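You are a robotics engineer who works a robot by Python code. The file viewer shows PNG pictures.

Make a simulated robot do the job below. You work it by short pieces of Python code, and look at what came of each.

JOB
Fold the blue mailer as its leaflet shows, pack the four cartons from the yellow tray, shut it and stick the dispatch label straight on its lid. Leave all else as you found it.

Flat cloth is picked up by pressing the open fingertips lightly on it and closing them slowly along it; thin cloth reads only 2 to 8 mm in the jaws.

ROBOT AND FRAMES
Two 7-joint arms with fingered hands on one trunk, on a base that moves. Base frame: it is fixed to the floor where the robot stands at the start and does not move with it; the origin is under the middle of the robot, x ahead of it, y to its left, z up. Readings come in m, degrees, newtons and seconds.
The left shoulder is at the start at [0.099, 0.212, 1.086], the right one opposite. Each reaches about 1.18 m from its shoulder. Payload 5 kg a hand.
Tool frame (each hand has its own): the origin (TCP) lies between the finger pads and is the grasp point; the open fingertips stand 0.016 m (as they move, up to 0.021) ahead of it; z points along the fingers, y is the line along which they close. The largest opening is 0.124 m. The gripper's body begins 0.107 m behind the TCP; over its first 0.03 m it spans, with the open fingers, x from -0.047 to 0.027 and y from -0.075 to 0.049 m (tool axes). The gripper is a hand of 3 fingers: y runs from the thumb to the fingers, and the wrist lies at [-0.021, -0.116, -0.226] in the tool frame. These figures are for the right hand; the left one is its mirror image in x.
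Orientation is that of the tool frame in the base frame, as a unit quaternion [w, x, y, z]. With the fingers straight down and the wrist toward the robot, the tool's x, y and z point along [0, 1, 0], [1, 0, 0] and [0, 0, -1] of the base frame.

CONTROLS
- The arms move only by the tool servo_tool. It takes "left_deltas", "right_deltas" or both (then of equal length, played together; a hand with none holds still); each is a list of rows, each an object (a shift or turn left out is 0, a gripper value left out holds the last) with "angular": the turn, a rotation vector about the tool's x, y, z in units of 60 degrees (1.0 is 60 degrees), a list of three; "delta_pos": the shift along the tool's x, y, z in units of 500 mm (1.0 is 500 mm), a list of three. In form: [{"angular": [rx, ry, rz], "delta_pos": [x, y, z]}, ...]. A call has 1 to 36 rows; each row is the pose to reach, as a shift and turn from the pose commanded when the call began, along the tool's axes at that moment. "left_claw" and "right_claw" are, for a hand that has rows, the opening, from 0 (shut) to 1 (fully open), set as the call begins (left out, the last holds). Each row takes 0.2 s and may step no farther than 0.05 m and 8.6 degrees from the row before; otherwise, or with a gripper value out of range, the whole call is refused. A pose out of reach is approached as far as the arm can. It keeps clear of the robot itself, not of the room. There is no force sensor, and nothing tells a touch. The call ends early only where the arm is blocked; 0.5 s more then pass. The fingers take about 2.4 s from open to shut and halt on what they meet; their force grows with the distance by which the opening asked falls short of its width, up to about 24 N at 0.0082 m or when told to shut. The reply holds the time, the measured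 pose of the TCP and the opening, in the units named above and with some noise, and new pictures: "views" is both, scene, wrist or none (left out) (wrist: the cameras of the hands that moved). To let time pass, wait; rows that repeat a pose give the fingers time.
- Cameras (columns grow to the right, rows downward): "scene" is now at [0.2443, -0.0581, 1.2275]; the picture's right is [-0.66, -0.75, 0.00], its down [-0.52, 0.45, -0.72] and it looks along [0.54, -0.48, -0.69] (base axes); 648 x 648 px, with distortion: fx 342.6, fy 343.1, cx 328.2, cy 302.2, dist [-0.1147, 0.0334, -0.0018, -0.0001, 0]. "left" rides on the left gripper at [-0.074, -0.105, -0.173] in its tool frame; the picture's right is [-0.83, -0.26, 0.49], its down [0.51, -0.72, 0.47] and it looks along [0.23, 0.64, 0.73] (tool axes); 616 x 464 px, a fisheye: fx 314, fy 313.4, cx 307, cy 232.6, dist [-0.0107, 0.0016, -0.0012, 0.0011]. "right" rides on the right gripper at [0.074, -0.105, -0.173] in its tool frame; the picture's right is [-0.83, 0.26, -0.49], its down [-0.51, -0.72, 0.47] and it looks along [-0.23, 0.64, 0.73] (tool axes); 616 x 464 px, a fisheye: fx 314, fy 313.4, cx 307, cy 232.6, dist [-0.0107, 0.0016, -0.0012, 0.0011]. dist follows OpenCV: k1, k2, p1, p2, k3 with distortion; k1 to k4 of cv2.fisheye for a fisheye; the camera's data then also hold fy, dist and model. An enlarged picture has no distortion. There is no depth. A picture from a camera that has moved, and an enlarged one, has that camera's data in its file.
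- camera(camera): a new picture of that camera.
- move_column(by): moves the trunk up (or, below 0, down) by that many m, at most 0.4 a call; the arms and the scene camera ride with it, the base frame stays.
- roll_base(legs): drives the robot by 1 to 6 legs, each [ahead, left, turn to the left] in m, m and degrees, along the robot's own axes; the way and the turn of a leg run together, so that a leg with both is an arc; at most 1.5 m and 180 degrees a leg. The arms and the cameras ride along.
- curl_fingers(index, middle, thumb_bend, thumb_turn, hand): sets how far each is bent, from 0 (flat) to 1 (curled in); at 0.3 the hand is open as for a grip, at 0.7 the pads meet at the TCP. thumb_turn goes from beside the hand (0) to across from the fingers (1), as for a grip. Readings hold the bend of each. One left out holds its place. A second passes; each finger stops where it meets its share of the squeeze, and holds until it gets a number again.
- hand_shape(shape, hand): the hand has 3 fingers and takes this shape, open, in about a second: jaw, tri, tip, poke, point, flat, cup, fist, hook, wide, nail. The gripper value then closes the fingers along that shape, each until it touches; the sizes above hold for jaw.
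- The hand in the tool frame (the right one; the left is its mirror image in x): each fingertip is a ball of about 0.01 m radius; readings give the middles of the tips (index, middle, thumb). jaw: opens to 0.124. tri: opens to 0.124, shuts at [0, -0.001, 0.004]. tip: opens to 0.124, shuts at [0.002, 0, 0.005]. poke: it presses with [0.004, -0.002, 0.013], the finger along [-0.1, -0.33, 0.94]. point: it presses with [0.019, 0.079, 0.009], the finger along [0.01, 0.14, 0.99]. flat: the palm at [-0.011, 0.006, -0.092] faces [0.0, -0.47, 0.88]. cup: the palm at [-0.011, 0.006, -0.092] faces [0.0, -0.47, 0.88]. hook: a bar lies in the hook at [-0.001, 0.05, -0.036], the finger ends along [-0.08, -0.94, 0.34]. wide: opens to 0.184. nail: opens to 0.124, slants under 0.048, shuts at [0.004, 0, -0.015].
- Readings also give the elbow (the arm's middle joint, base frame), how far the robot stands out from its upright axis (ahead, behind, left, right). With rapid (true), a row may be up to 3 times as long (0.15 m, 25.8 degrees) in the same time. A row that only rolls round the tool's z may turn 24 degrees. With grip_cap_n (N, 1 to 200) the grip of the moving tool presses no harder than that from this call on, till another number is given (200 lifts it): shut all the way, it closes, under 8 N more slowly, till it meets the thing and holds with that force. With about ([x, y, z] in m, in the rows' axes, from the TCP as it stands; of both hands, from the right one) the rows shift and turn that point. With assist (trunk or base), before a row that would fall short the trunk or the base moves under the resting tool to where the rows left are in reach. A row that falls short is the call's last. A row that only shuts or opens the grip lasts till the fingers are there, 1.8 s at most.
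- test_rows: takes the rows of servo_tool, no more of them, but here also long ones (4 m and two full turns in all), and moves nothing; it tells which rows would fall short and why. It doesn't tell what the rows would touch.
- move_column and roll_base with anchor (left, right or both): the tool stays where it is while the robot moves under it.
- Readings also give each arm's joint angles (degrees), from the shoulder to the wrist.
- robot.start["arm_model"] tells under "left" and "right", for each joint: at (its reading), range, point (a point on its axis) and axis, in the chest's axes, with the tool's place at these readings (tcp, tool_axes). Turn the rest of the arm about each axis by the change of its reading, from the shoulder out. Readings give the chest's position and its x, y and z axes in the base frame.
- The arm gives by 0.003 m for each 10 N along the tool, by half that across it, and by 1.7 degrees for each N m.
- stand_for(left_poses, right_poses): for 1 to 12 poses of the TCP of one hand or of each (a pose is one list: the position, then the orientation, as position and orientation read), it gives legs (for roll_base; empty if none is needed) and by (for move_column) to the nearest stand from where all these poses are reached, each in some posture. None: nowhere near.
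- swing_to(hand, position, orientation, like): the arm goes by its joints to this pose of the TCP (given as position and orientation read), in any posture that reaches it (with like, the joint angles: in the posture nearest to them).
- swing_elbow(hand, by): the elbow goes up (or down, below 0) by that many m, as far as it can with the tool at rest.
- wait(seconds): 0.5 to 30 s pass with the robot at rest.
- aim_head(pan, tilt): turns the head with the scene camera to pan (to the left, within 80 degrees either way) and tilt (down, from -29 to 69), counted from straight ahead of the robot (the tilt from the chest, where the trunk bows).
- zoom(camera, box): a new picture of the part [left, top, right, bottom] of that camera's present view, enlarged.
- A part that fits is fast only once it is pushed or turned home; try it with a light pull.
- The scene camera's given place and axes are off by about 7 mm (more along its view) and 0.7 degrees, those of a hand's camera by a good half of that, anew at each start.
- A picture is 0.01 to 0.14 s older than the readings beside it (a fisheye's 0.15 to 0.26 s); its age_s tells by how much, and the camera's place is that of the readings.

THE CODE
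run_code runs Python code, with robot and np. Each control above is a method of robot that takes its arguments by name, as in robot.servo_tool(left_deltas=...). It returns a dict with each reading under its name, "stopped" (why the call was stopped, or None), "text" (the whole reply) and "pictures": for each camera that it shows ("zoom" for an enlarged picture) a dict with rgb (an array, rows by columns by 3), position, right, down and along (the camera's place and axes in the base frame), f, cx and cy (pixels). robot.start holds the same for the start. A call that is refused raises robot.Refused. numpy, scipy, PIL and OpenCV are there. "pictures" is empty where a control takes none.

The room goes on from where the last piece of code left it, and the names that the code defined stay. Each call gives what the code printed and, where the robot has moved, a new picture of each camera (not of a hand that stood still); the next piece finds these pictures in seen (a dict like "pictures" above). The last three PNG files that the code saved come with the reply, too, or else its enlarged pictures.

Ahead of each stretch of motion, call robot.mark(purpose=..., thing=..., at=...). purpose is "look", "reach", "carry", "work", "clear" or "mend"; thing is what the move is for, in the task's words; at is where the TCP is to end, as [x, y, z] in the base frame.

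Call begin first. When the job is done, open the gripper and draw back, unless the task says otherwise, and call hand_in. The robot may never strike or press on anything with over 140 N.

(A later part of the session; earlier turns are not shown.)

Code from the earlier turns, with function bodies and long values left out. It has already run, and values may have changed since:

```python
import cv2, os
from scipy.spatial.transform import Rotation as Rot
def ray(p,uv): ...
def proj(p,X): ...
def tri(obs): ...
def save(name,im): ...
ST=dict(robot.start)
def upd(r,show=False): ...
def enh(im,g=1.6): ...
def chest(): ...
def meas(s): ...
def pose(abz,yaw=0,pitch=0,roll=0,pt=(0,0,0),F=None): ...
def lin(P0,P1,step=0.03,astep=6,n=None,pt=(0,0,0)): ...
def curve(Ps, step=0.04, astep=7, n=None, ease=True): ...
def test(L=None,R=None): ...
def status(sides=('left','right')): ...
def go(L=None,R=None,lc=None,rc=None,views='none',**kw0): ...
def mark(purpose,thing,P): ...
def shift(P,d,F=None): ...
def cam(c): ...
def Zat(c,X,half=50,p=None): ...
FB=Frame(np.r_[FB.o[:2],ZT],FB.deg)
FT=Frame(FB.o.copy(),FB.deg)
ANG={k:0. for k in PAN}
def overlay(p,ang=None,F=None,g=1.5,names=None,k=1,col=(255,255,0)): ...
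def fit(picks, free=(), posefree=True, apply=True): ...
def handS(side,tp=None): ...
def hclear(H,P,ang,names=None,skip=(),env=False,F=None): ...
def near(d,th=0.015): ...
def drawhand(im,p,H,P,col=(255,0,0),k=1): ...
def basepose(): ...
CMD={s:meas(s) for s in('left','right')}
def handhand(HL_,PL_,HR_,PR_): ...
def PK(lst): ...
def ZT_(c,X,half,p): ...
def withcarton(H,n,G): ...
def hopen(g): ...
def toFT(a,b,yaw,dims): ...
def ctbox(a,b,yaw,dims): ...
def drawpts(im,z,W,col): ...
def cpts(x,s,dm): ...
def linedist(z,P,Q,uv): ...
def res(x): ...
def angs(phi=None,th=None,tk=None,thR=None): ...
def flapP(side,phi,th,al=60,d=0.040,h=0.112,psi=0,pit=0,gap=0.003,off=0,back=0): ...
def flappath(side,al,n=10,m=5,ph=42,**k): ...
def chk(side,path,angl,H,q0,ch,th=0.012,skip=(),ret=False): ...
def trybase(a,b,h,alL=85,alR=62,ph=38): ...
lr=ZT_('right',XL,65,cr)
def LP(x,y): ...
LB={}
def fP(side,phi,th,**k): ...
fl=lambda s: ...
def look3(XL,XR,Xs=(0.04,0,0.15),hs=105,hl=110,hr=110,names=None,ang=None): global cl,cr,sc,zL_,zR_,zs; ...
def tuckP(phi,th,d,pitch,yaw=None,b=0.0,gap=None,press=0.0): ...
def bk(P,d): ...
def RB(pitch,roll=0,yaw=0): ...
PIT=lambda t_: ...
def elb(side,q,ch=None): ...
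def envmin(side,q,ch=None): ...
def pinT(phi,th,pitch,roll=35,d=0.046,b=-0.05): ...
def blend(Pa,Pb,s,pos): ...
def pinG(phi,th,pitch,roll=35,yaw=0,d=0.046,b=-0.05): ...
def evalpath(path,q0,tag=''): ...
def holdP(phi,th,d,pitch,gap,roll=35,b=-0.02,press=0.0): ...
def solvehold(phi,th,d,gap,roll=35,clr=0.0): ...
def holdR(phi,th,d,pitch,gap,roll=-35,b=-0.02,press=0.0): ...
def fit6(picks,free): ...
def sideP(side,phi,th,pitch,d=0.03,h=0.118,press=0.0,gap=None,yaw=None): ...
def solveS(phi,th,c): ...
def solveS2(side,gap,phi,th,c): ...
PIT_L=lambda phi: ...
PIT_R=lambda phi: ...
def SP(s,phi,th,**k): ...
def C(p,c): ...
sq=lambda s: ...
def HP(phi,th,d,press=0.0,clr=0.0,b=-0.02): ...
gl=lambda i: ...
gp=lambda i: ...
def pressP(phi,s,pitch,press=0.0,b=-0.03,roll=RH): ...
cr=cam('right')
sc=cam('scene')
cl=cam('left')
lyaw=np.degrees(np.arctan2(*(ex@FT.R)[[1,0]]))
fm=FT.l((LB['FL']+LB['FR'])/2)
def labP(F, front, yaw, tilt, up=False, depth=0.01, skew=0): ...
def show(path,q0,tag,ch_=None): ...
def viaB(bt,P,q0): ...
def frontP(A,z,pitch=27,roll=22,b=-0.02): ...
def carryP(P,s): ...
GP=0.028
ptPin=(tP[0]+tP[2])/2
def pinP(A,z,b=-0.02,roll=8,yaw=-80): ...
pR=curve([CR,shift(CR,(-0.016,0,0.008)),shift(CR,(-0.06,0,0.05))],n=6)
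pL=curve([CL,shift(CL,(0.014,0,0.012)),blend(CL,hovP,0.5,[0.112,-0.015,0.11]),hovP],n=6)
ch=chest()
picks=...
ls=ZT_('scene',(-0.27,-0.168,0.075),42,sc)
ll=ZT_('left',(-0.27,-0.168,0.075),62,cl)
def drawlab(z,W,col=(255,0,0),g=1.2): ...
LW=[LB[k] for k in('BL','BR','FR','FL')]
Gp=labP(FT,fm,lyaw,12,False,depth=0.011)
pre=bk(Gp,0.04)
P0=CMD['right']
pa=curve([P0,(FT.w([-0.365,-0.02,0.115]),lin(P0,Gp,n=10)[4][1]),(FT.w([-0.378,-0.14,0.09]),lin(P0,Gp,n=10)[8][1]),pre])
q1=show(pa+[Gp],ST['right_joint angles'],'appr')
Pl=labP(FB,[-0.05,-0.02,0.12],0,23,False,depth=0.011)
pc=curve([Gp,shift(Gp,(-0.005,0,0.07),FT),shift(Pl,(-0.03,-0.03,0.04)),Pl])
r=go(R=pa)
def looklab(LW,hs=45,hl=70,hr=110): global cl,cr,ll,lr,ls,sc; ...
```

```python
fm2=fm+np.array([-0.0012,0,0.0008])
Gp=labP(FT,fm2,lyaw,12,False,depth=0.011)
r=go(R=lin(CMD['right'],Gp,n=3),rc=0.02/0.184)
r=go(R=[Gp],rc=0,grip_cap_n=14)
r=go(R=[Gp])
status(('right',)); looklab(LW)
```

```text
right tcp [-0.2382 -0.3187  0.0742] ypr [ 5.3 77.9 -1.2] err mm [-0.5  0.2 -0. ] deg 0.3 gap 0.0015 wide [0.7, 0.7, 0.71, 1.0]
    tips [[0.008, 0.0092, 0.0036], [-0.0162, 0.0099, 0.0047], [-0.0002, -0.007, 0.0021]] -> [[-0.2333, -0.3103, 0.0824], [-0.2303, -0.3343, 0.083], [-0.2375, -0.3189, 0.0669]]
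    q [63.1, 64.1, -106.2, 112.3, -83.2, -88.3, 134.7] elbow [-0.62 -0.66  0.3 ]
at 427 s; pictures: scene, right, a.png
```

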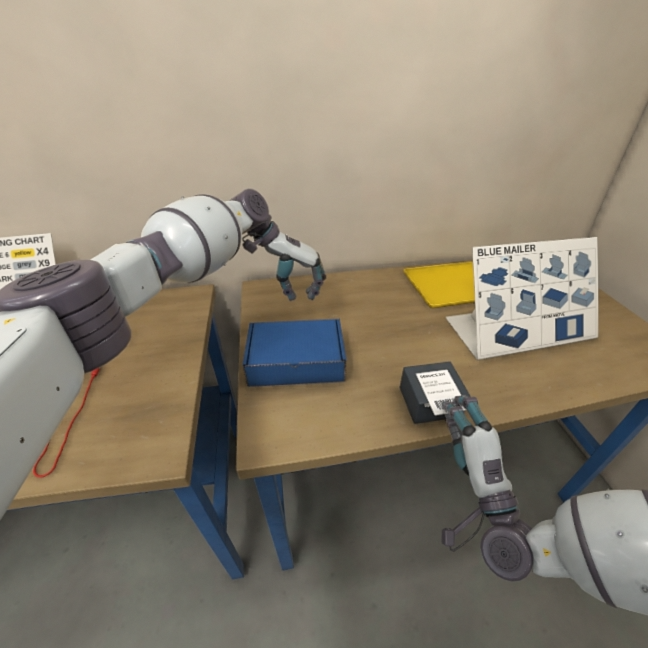

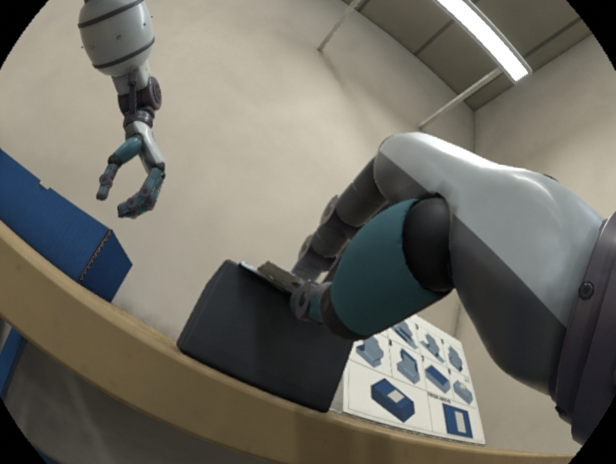

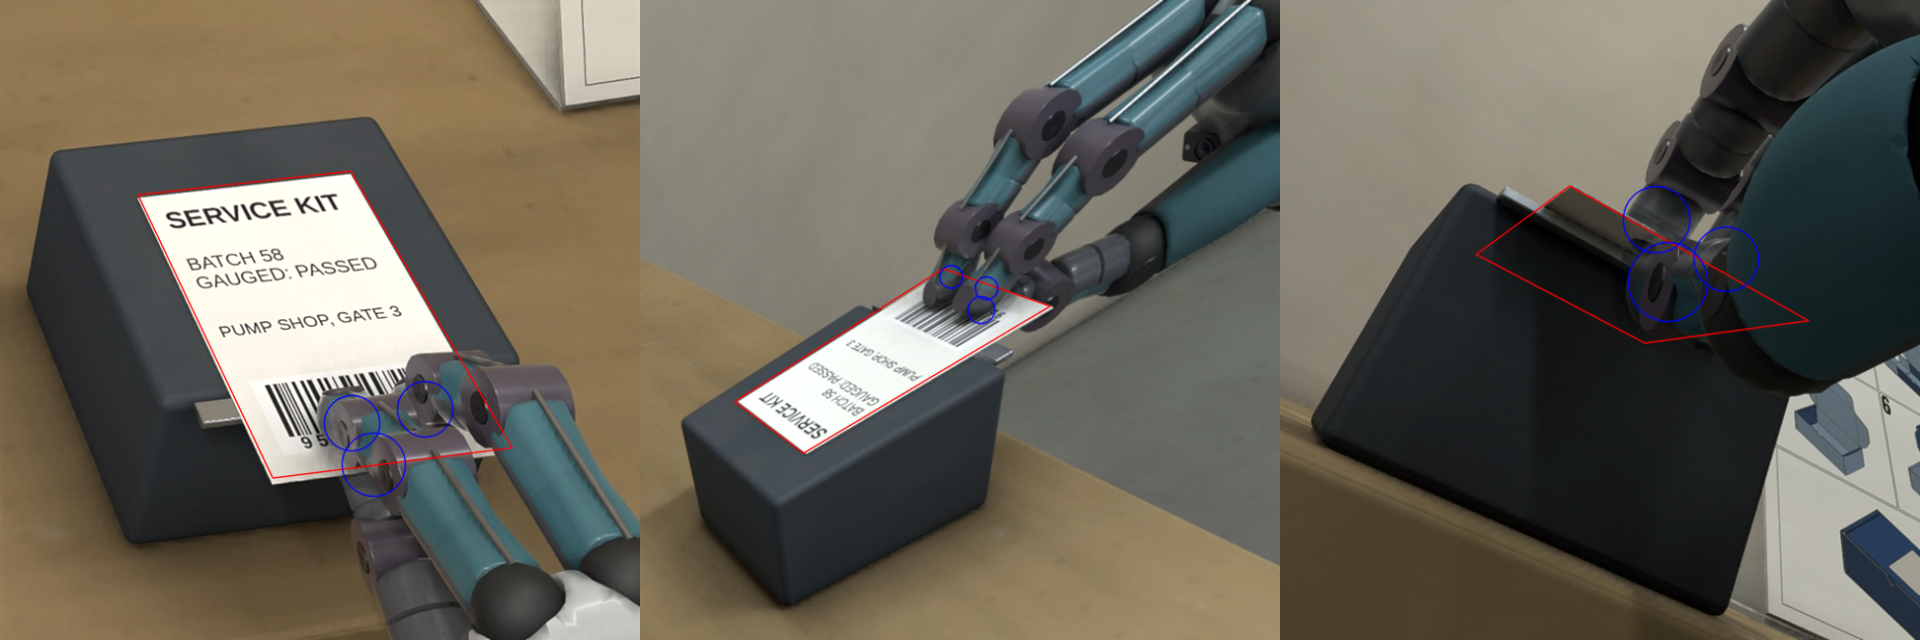

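```python
Pl=labP(FB,[-0.05,-0.02,0.12],0,23,False,depth=0.011)
mark('carry','dispatch label',Pl)
U=shift(Gp,(-0.012,0,0.045),FT)
r=go(R=[shift(Gp,(-0.001,0,0.005),FT),shift(Gp,(-0.003,0,0.014),FT),shift(Gp,(-0.007,0,0.028),FT),U])
status(('right',))
LT=np.array([(w-Gp[0])@Gp[1] for w in LW]); Pm=meas('right')
looklab(list(LT@Pm[1].T+Pm[0]),hs=55,hl=85,hr=130)
```

```text
right tcp [-0.251  -0.3219  0.1196] ypr [ 5.2 77.8 -0.9] err mm [-1.4 -1.7  0.4] deg 0.4 gap 0.0016 wide [0.7, 0.7, 0.71, 1.0]
    tips [[0.008, 0.0092, 0.0036], [-0.0162, 0.0099, 0.0047], [-0.0002, -0.007, 0.0021]] -> [[-0.2461, -0.3135, 0.1278], [-0.2431, -0.3375, 0.1283], [-0.2504, -0.3221, 0.1123]]
    q [63.9, 68.5, -104.7, 119.0, -82.6, -86.0, 132.0] elbow [-0.64 -0.67  0.33]
at 428 s; pictures: scene, right, a.png
```

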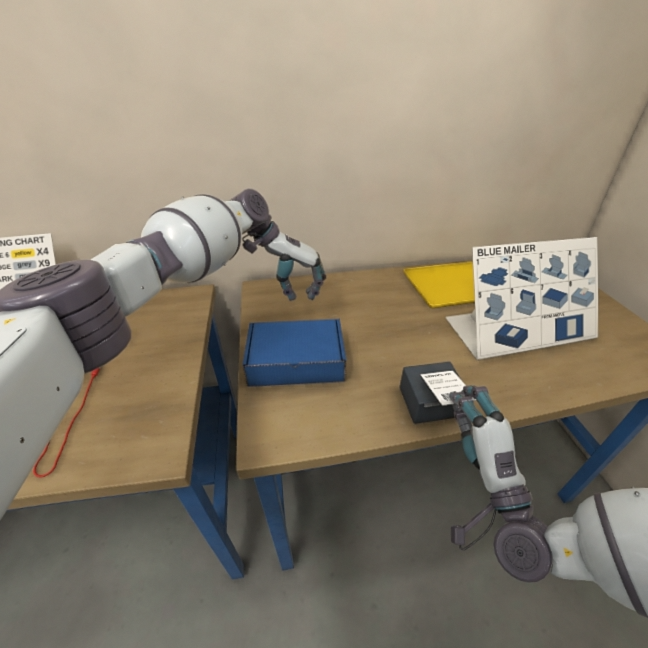

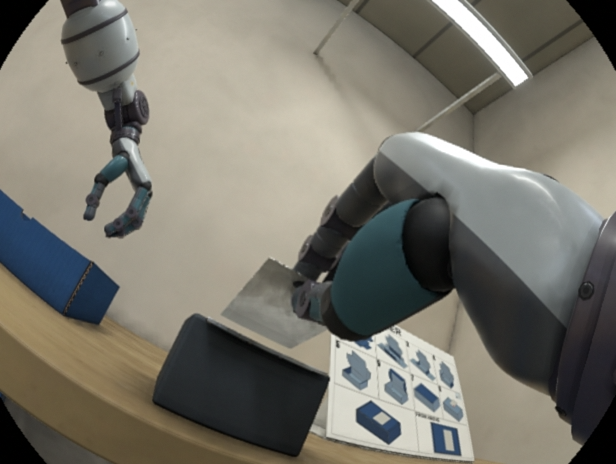

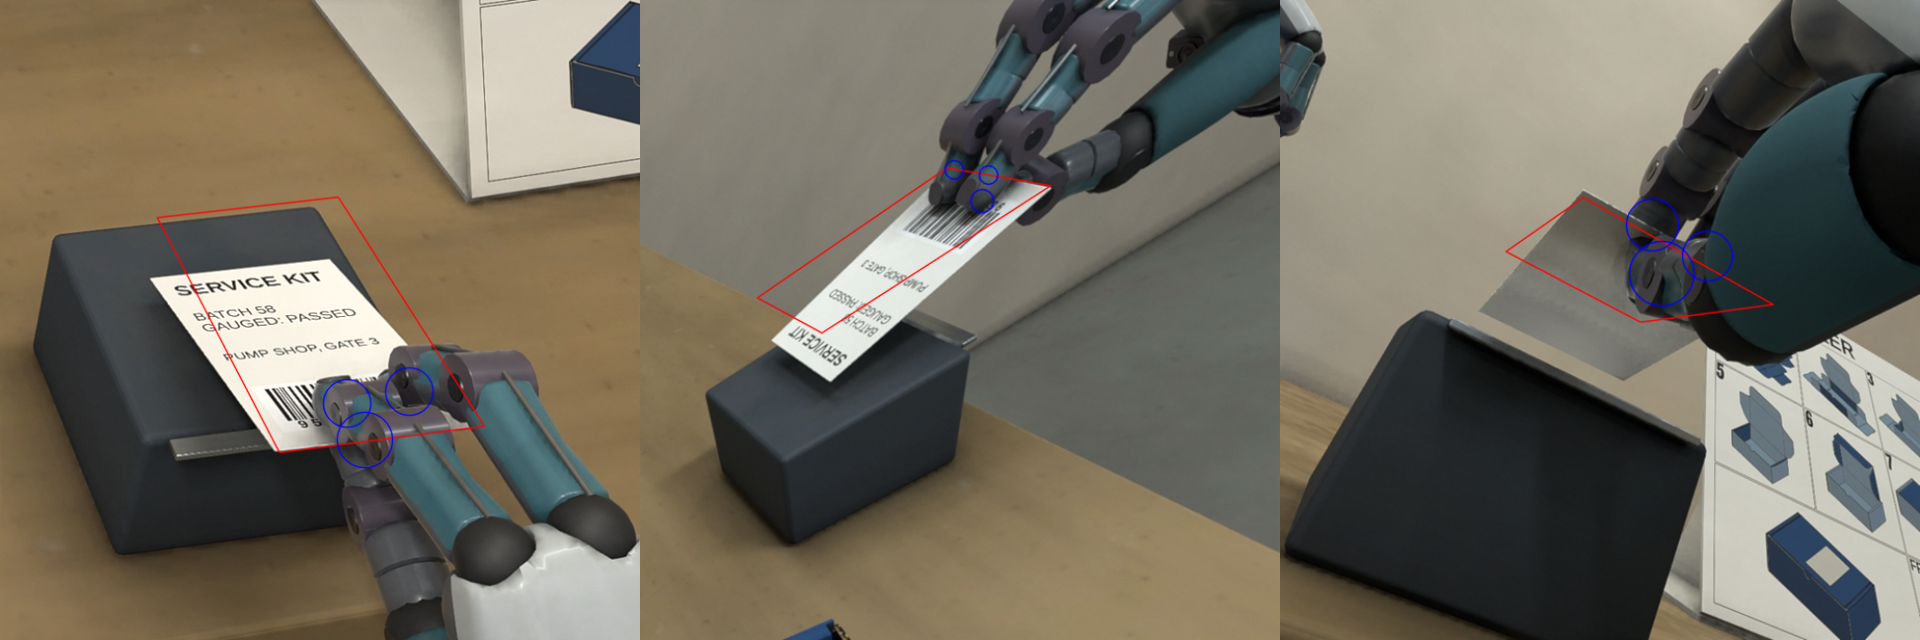

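```python
Pm=meas('right'); LH={}
for nm,pp in {'BL':[(151,277),(831,382),(1479,310)],'BR':[(330,259),(771,342),(1623,380)],'FL':[(277,452),(1054,184),(1582,190)]}.items():
    X,er=tri([LP(*p) for p in pp]); LH[nm]=(X-Pm[0])@Pm[1]; print(nm,FT.l(X).round(4),er,'tool',LH[nm].round(4))
print('orig tool',LT.round(4))
v=LH['BL']-LH['FL']; print(np.linalg.norm(v),'droop vs tool z',np.degrees(np.arctan2(-v[1],v[2])),'yaw',np.degrees(np.arctan2(v[0],v[2])),np.linalg.norm(LH['BL']-LH['BR']))
```

```text
BL [-0.2232 -0.1348  0.0889] [0.0006, 0.0018, 0.0013] tool [ 0.0356 -0.0077  0.109 ]
BR [-0.2269 -0.211   0.0891] [0.0007, 0.0019, 0.0014] tool [-0.0407 -0.008   0.1078]
FL [-0.3337 -0.1291  0.1212] [0.0002, 0.0006, 0.0005] tool [ 0.0378  0.0005 -0.0059]
orig tool [[ 0.0364  0.0233  0.1065]
 [-0.0403  0.0232  0.1067]
 [-0.0403 -0.0006 -0.0052]
 [ 0.0364 -0.0005 -0.0051]]
0.11522124034571593 droop vs tool z 4.039858334756164 yaw -1.0905016070863602 0.07631514768704088
at 428 s; pictures: none, as the robot has not moved
```

```python
farT=(LH['BL']+LH['BR'])/2; frT=LH['FL']-(LH['BL']-LH['BR'])/2
axT=farT-frT; latT=LH['BL']-LH['BR']; skw=(np.degrees(np.arctan2(axT[0],axT[2]))-np.degrees(np.arctan2(latT[2],latT[0])))/2; print(farT,frT,skw)
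def layP(far,tilt,yaw=0.0):
    Rl=FB.R@Rot.from_euler('ZY',[yaw,tilt],degrees=True).as_matrix(); z=Rl[:,0]; y=Rl[:,2]
    R=np.c_[np.cross(y,z),y,z]@Rot.from_euler('y',-skw,degrees=True).as_matrix()
    return (FB.w(far)-R@farT,R)
LT=np.array([LH['BL'],LH['BR'],frT-latT/2,LH['FL']])
Hv=layP([0.057,-0.02,0.089],21); print(FB.l(LT@Hv[1].T+Hv[0]).round(4))
C1=CMD['right']
pc=curve([C1,shift(C1,(0.0,0.03,0.035),FT),layP([0.0,-0.16,0.135],16,2),layP([0.048,-0.04,0.112],20),Hv],step=0.04)
print([round(float(FB.l(LT@P[1].T+P[0])[:,2].min()),3) for P in pc])
q2=show(pc,ST['right_joint angles'],'carry'); chk('right',pc,ANG,handS('right'),ST['right_joint angles'],ch,th=0.05)
hovP2=pinP(0.052,0.122)
pl=curve([CMD['left'],hovP2],n=4); print(min(handhand(handS('left'),hovP2,handS('right'),P) for P in pc))
Dn=layP([0.057,-0.02,0.0765],21); show([Hv,Dn,shift(Dn,(0,0,-0.012))],q2[-1],'down'); print(near(hclear(handS('right'),shift(Dn,(0,0,-0.012)),ANG,env=True),0.05))
```

```text
[-0.0025 -0.0078  0.1084] [-0.0003  0.0003 -0.0065] -1.0050904175661455
[[ 0.057   0.0182  0.0892]
 [ 0.057  -0.0582  0.0888]
 [-0.0474 -0.058   0.1376]
 [-0.0474  0.0183  0.1379]]
[0.113, 0.126, 0.13, 0.133, 0.135, 0.136, 0.135, 0.132, 0.126, 0.119, 0.11, 0.089]
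carry 12 ik 0.0 qend [ 73.  30. -94. 100. -53. -80. 108.] q6 -86.0 -79.0 q4max 125.0 dq 5.0 elbow [-0.52 -0.27  0.24] (0.043, 'table', 'arm0.00') 11
right 12 rows ik 0.0 q0 [  65.   69. -104.  123.  -81.  -86.  128.] qend [ 73.  30. -94. 100. -53. -80. 108.] |q6| 79.0 86.0 |q5| 81.0 |q7| 128.0 dq 5.0 
     {'front': (0.0349, 'thb1', 11), 'lid': (0.0375, 'thb1', 11), 'tuck': (0.0375, 'thb1', 11), 'table': (0.0466, 'wrist', 11), 'printer': (0.0477, 'thb2', 0)}
(0.062, 'palm', 'mid2')
down 3 ik 0.0002 qend [ 72.  29. -95.  98. -55. -80. 110.] q6 -80.0 -80.0 q4max 100.0 dq 1.0 elbow [-0.52 -0.27  0.23] (0.018, 'table', 'arm0.00') 2
{'front': (0.0111, 'thb1'), 'lid': (0.0134, 'thb2'), 'tuck': (0.0135, 'thb2'), 'table': (0.0224, 'wrist')}
at 428 s; pictures: none, as the robot has not moved
```

```python
pc=curve([C1,shift(C1,(0.0,0.03,0.035),FT),layP([0.0,-0.16,0.135],16,2),layP([0.048,-0.04,0.108],20),Hv],step=0.035)
r=go(R=pc+[Hv]); status(('right',)); print(envmin('right',ST['right_joint angles']))
Pm=meas('right')
TG=[FB.w([a,b,0.076]) for a,b in((0.057,0.018),(0.057,-0.058),(-0.057,-0.058),(-0.057,0.018))]
def lookplace(X=(0.01,-0.01,0.09),hs=60,hl=165,hr=170,pred=True):
    global sc,cl,cr,ls,ll,lr
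    sc=cam('scene'); cl=cam('left'); cr=cam('right'); Pm=meas('right')
    ls=Zat('scene',X,hs,sc); ll=Zat('left',X,hl,cl); lr=Zat('right',X,hr,cr); ims=[]
    for z in(ls,ll,lr):
        im=overlay(z,g=1.2,names=['lid','front']); im=drawlab({**z,'rgb':im},TG,(0,255,0),1.0)
        if pred: im=drawlab({**z,'rgb':im},list(LT@Pm[1].T+Pm[0]),(255,0,0),1.0)
        ims.append(cv2.resize(im,(640,640)))
    save('a.png',np.hstack(ims))
lookplace()
```

```text
right tcp [-0.0428 -0.0218  0.1348] ypr [-0.3 69.   1.4] err mm [-1.4 -2.4 -0.4] deg 0.1 gap 0.0017 wide [0.7, 0.7, 0.71, 1.0]
    tips [[0.008, 0.0092, 0.0036], [-0.0162, 0.0099, 0.0047], [-0.0002, -0.007, 0.0021]] -> [[-0.0363, -0.0137, 0.1422], [-0.0346, -0.0379, 0.1422], [-0.0433, -0.0219, 0.1275]]
    q [72.9, 30.0, -94.0, 100.0, -53.1, -80.1, 108.7] elbow [-0.43 -0.45  0.24]
(0.043, 'table', 'arm0.00')
at 432 s; pictures: scene, right, a.png
```

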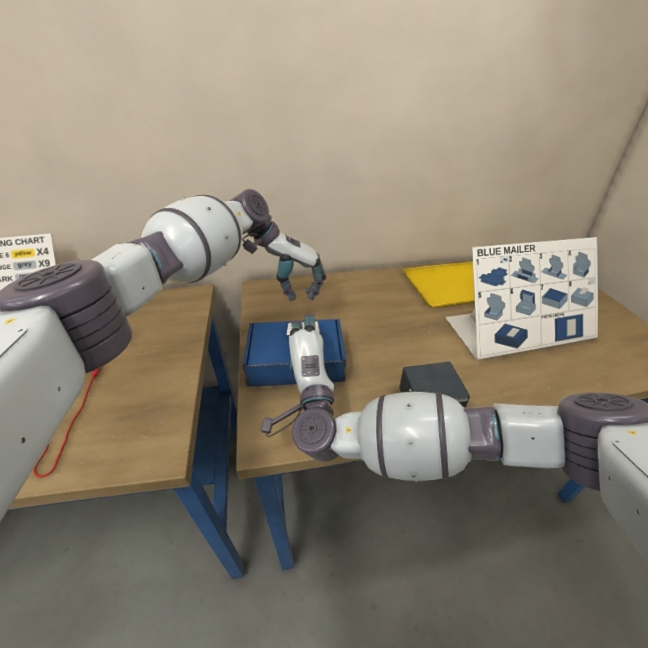

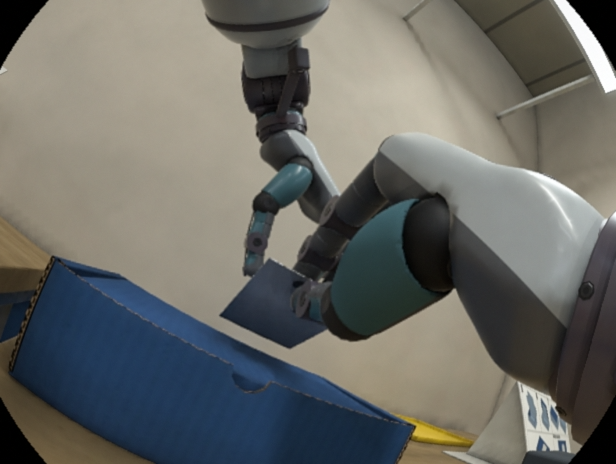

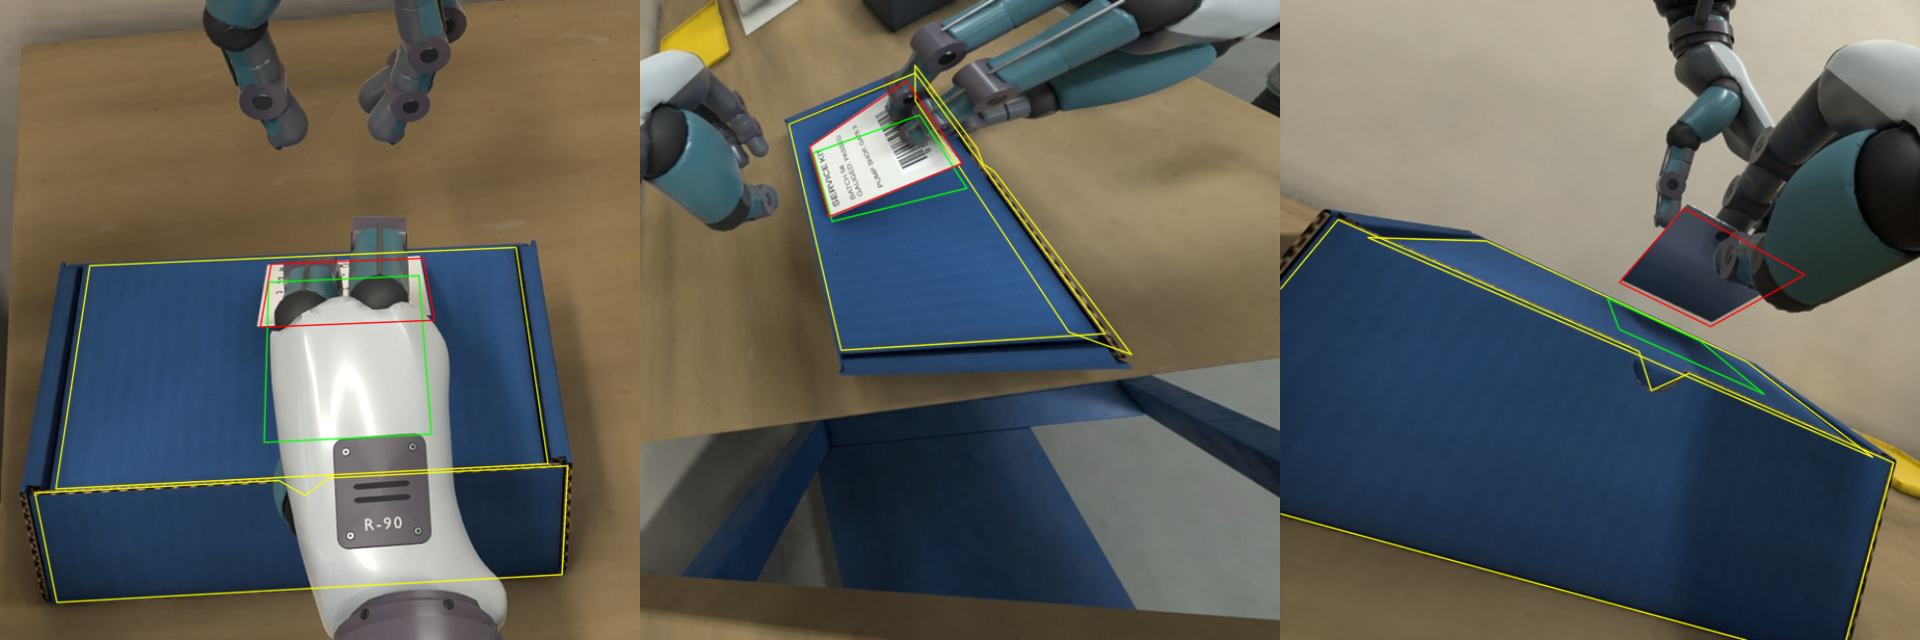

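```python
ls=Zat('scene',(0.045,-0.02,0.085),40,sc); ll=Zat('left',(0.01,-0.02,0.10),105,cl); lr=Zat('right',(0.02,-0.01,0.10),75,cr)
save('a.png',np.hstack([cv2.resize(enh(z['rgb'],1.2),(640,640)) for z in(ls,ll,lr)]))
```

```text
at 432 s; pictures: a.png
```

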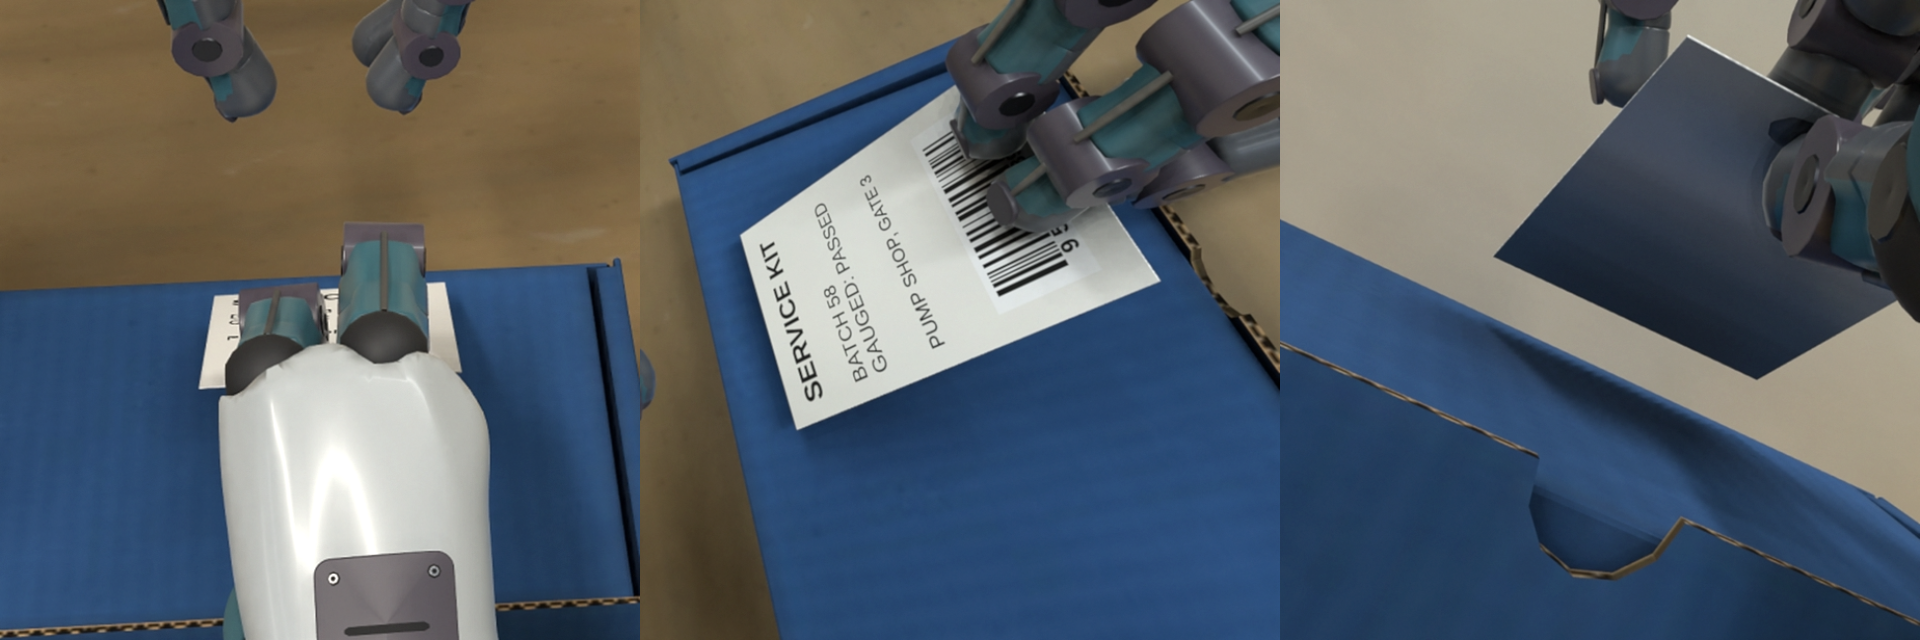

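```python
Q={}
for nm,pp in {'BL':[(214,296),(797,430),(1494,256)],'BR':[(444,282),(740,235),(1757,379)],'FL':[(198,389),(1161,282),(1688,35)],'lidBR':[(589,266),(682,176)],'notchL':[(1229,318),(1538,456)],'notchR':[(1193,246),(1683,519)]}.items():
    X,er=tri([LP(*p) for p in pp]); Q[nm]=FB.l(X); print(nm,Q[nm].round(4),er)
def onzB(p,uv,z):
    v=ray(p,uv)[0]; o=p['position']; t_=(FB.w([0,0,z])[2]-o[2])/v[2]; return FB.l(o+v*t_)
for nm,pp in {'rear edge scene':[(0,291),(585,266)],'rear edge left':[(680,180),(778,638)]}.items():
    a,b=[onzB(*LP(*p),0.0765) for p in pp]; print(nm,a.round(4),b.round(4),np.degrees(np.arctan((a[0]-b[0])/(b[1]-a[1]))).round(2))
d=Q['BL']-Q['FL']; e=Q['BL']-Q['BR']; print('yaw side',np.degrees(np.arctan2(d[1],d[0])),'yaw edge',np.degrees(np.arctan2(-e[0],e[1])),'far mid',(Q['BL']+Q['BR'])/2)
```

```text
BL [0.0539 0.017  0.0903] [0.001, 0.0007, 0.001]
BR [ 0.0548 -0.0589  0.0909] [0.0006, 0.0007, 0.001]
FL [-0.0487  0.0164  0.1393] [0.0015, 0.0014, 0.0018]
lidBR [ 0.0792 -0.1088  0.074 ] [0.0011, 0.0011]
notchL [-0.0734  0.0119  0.0741] [0.001, 0.001]
notchR [-0.0767 -0.0102  0.0747] [0.0006, 0.0006]
rear edge scene [0.0774 0.091  0.0765] [ 0.0774 -0.1079  0.0765] -0.01
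rear edge left [ 0.0792 -0.1042  0.0765] [0.0812 0.0717 0.0765] -0.66
yaw side 0.31154091849492116 yaw edge 0.715481514530463 far mid [ 0.0544 -0.021   0.0906]
at 432 s; pictures: none, as the robot has not moved
```

```python
Dn=layP([0.057+0.0008,-0.02+0.0012,0.089-0.0165],21,-0.6)
hovP2=pinP(0.048,0.106)
pl=curve([CMD['left'],pinP(0.058,0.128,roll=5),hovP2],n=5)
pr=lin(CMD['right'],shift(Dn,(0,0,0.008)),n=2)+lin(shift(Dn,(0,0,0.008)),Dn,n=3)
r=go(L=pl,R=pr); status(); print(envmin('right',ST['right_joint angles']))
lookplace(X=(0.02,-0.01,0.085),hs=50,hl=130,hr=110,pred=False)
```

```text
left tcp [ 0.0503 -0.0197  0.1125] ypr [-79.8  -0.1   7.9] err mm [-1.1  0.4  1.5] deg 0.2 gap 0.028 jaw [0.61, 0.61, 0.61, 1.0]
    tips [[-0.0079, 0.0227, 0.005], [0.0153, 0.0224, 0.0034], [0.0001, -0.0243, 0.0024]] -> [[0.0473, -0.0433, 0.1064], [0.0697, -0.039, 0.1112], [0.0464, 0.0043, 0.1102]]
    q [96.3, 23.3, -88.2, 62.3, -74.4, 52.0, 127.1] elbow [-0.34  0.34  0.4 ]
right tcp [-0.0426 -0.0181  0.1205] ypr [-0.8 69.1  1.3] err mm [-2.  -1.   1.8] deg 0.2 gap 0.0024 wide [0.71, 0.7, 0.71, 1.0]
    tips [[0.0074, 0.0083, 0.0042], [-0.0162, 0.0099, 0.0047], [-0.0002, -0.007, 0.0021]] -> [[-0.0358, -0.0107, 0.1268], [-0.0345, -0.0343, 0.1279], [-0.0431, -0.0183, 0.1132]]
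    q [72.5, 28.9, -94.8, 98.0, -53.8, -80.8, 109.9] elbow [-0.43 -0.44  0.23]
(0.026, 'table', 'arm0.00')
at 433 s; pictures: scene, right, left, a.png
```

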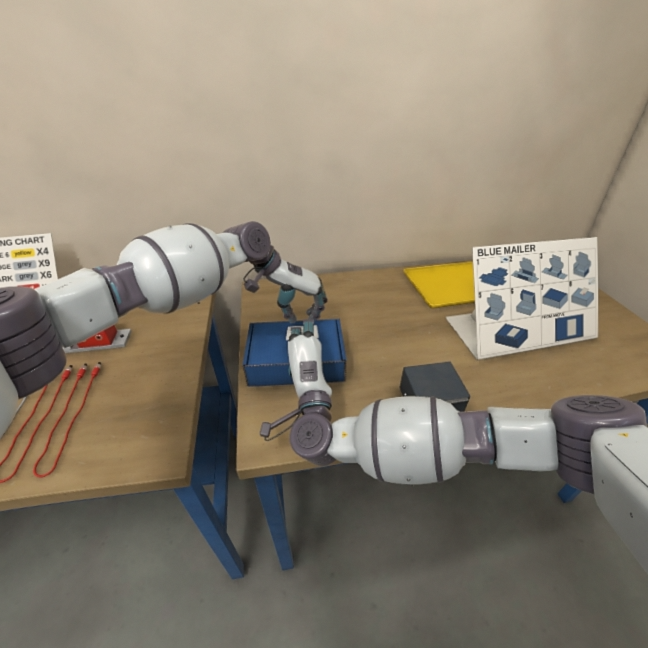

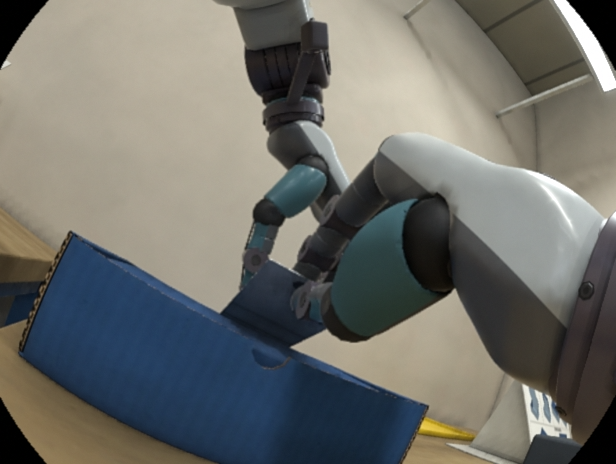

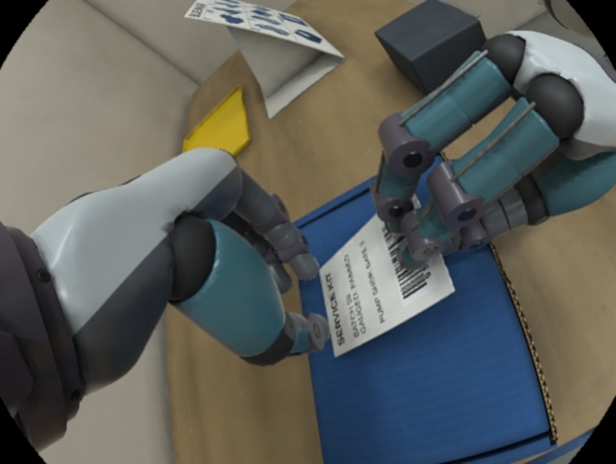

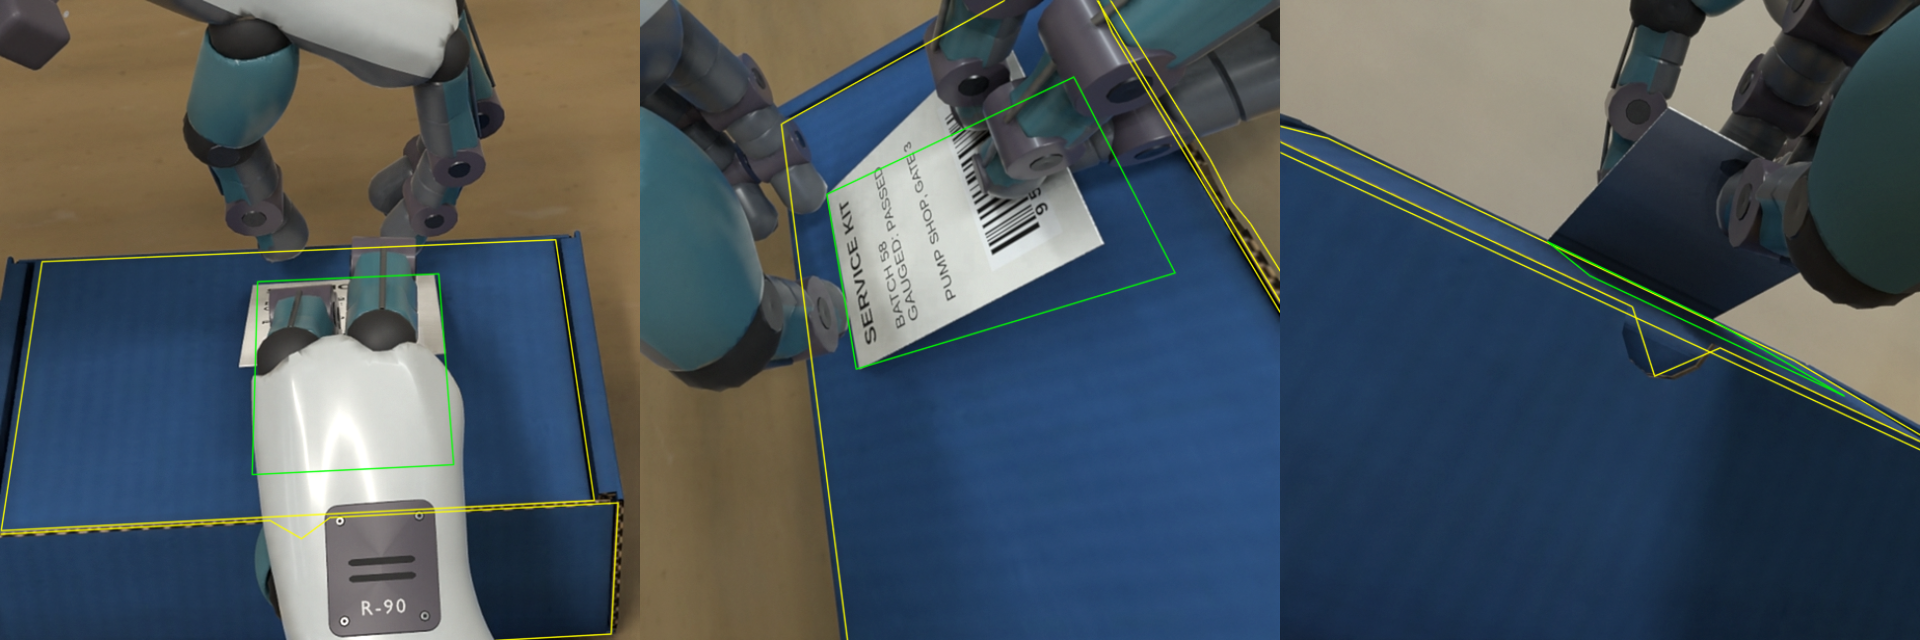

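```python
def pinQ(A,z,b=-0.02,roll=8,pitch=2.5): return pose([A,b,z],-80,pitch,roll,pt=ptPin)
Pin=pinQ(0.0475,0.0815)
mark('work','dispatch label',Pin)
Dn2=shift(Dn,(0.0,0,-0.004))
r=go(L=[pinQ(0.048,0.097),pinQ(0.048,0.090),pinQ(0.0478,0.085),Pin,Pin],R=[Dn,shift(Dn,(0,0,-0.002)),Dn2]); status(); print(envmin('right',ST['right_joint angles']))
lookplace(X=(0.02,-0.01,0.085),hs=50,hl=140,hr=110,pred=False)
```

```text
left tcp [ 0.0511 -0.0201  0.0971] ypr [-79.7   2.3   8.3] err mm [ 0.2 -0.2 10.6] deg 0.5 gap 0.0287 jaw [0.61, 0.61, 0.61, 1.0]
    tips [[-0.0079, 0.0227, 0.005], [0.0153, 0.0224, 0.0034], [0.0021, -0.0238, 0.0034]] -> [[0.0482, -0.044, 0.0919], [0.0704, -0.0394, 0.0969], [0.0494, 0.0036, 0.0931]]
    q [94.2, 23.7, -86.9, 61.8, -73.5, 50.0, 124.5] elbow [-0.35  0.34  0.38]
right tcp [-0.0424 -0.0181  0.1146] ypr [-0.9 69.2  1.5] err mm [-1.8 -0.9 -0.1] deg 0.3 gap 0.0024 wide [0.71, 0.7, 0.71, 1.0]
    tips [[0.0074, 0.0083, 0.0042], [-0.0171, 0.009, 0.0044], [-0.0002, -0.008, 0.0021]] -> [[-0.0356, -0.0107, 0.1209], [-0.0349, -0.0352, 0.1213], [-0.0433, -0.0182, 0.1064]]
    q [72.1, 28.6, -94.9, 97.4, -54.1, -80.8, 110.3] elbow [-0.43 -0.44  0.23]
(0.022, 'table', 'arm0.00')
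at 435 s; pictures: scene, right, left, a.png
```

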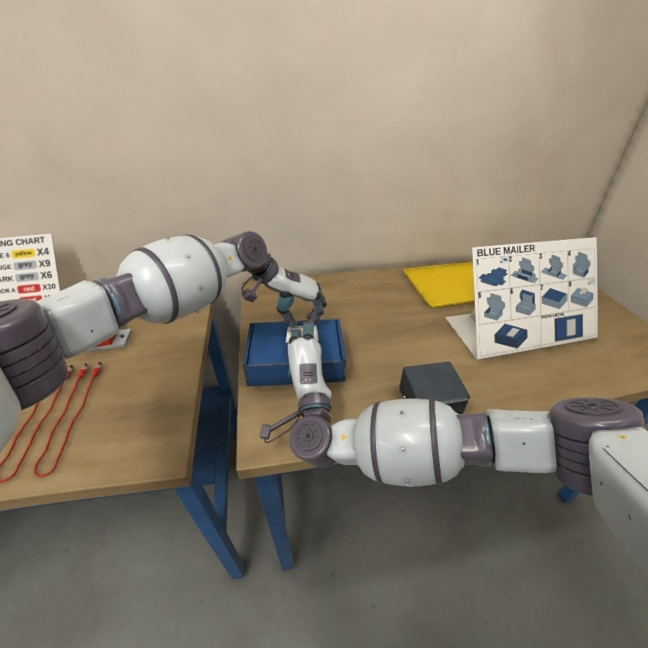

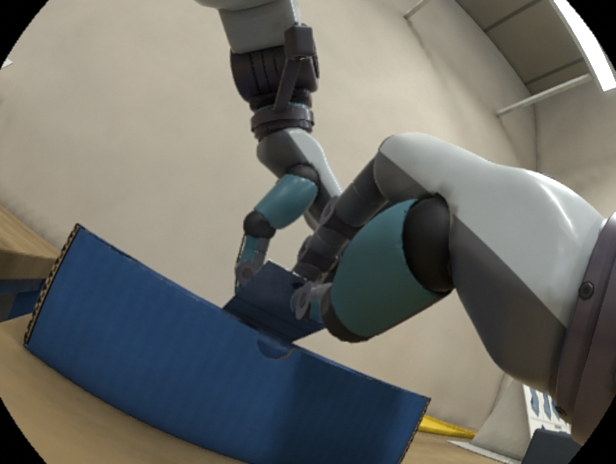

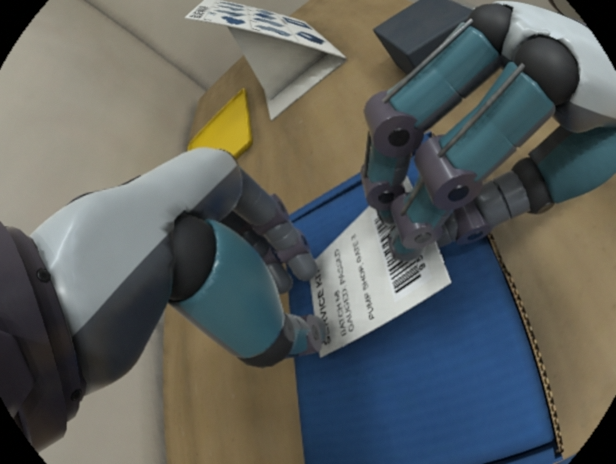

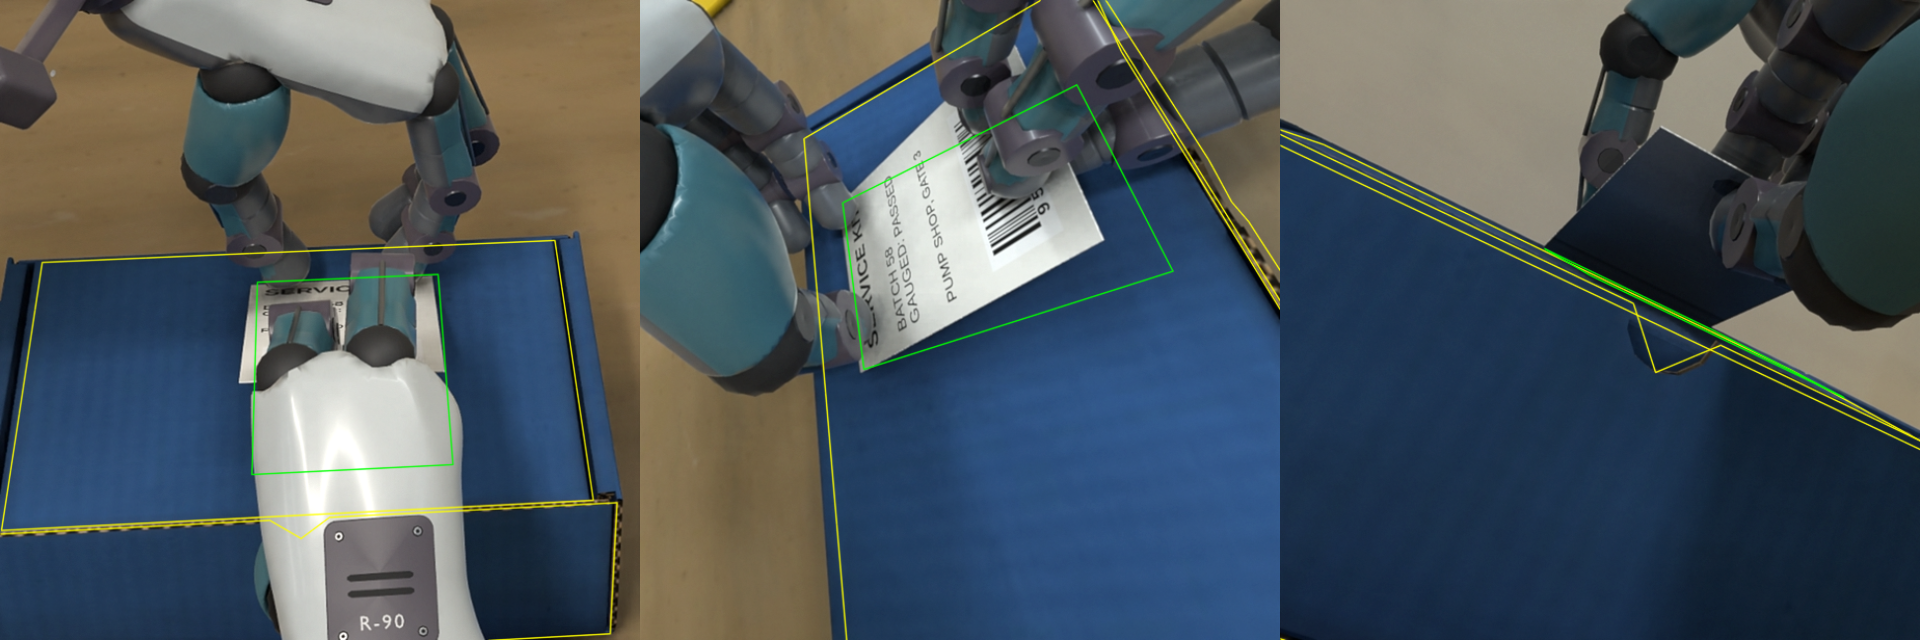

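```python
Pin2=pinQ(0.0475,0.083)
O1=shift(Dn2,(-0.05,0,0.006))
mark('clear','dispatch label',O1)
r=go(L=[Pin2]*2,R=[Dn2,shift(Dn2,(-0.001,0,0.001))],rc=0.014/0.184,grip_cap_n=200)
r=go(R=[shift(Dn2,(-0.007,0,0.001)),shift(Dn2,(-0.014,0,0.0)),shift(Dn2,(-0.022,0,0.0)),shift(Dn2,(-0.034,0,0.002)),O1]); status(); print(envmin('right',ST['right_joint angles']))
lookplace(X=(0.0,-0.01,0.08),hs=50,hl=150,hr=130,pred=False)
```

```text
left tcp [ 0.0494 -0.0194  0.0932] ypr [-79.8   2.2   8. ] err mm [-1.5  0.5  5.2] deg 0.3 gap 0.0289 jaw [0.61, 0.61, 0.6, 1.0]
    tips [[-0.0074, 0.0228, 0.0051], [0.0153, 0.0224, 0.0034], [-0.0013, -0.0259, 0.004]] -> [[0.0469, -0.0432, 0.088], [0.0687, -0.0387, 0.0928], [0.0441, 0.0058, 0.0881]]
    q [93.9, 23.6, -86.9, 61.6, -73.2, 50.2, 124.4] elbow [-0.35  0.34  0.38]
right tcp [-0.0919 -0.0197  0.1203] ypr [-0.9 69.   1.4] err mm [-1.3 -2.5 -0.4] deg 0.2 gap 0.0128 wide [0.65, 0.65, 0.66, 1.0]
    tips [[0.0087, 0.0165, 0.0049], [-0.0159, 0.0176, 0.0051], [0.0001, -0.0183, 0.0042]] -> [[-0.0815, -0.011, 0.134], [-0.0807, -0.0356, 0.1348], [-0.0945, -0.0194, 0.1017]]
    q [70.7, 30.7, -96.0, 104.4, -55.5, -85.0, 106.9] elbow [-0.44 -0.45  0.22]
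(0.046, 'table', 'arm0.00')
at 438 s; pictures: scene, right, left, a.png
```

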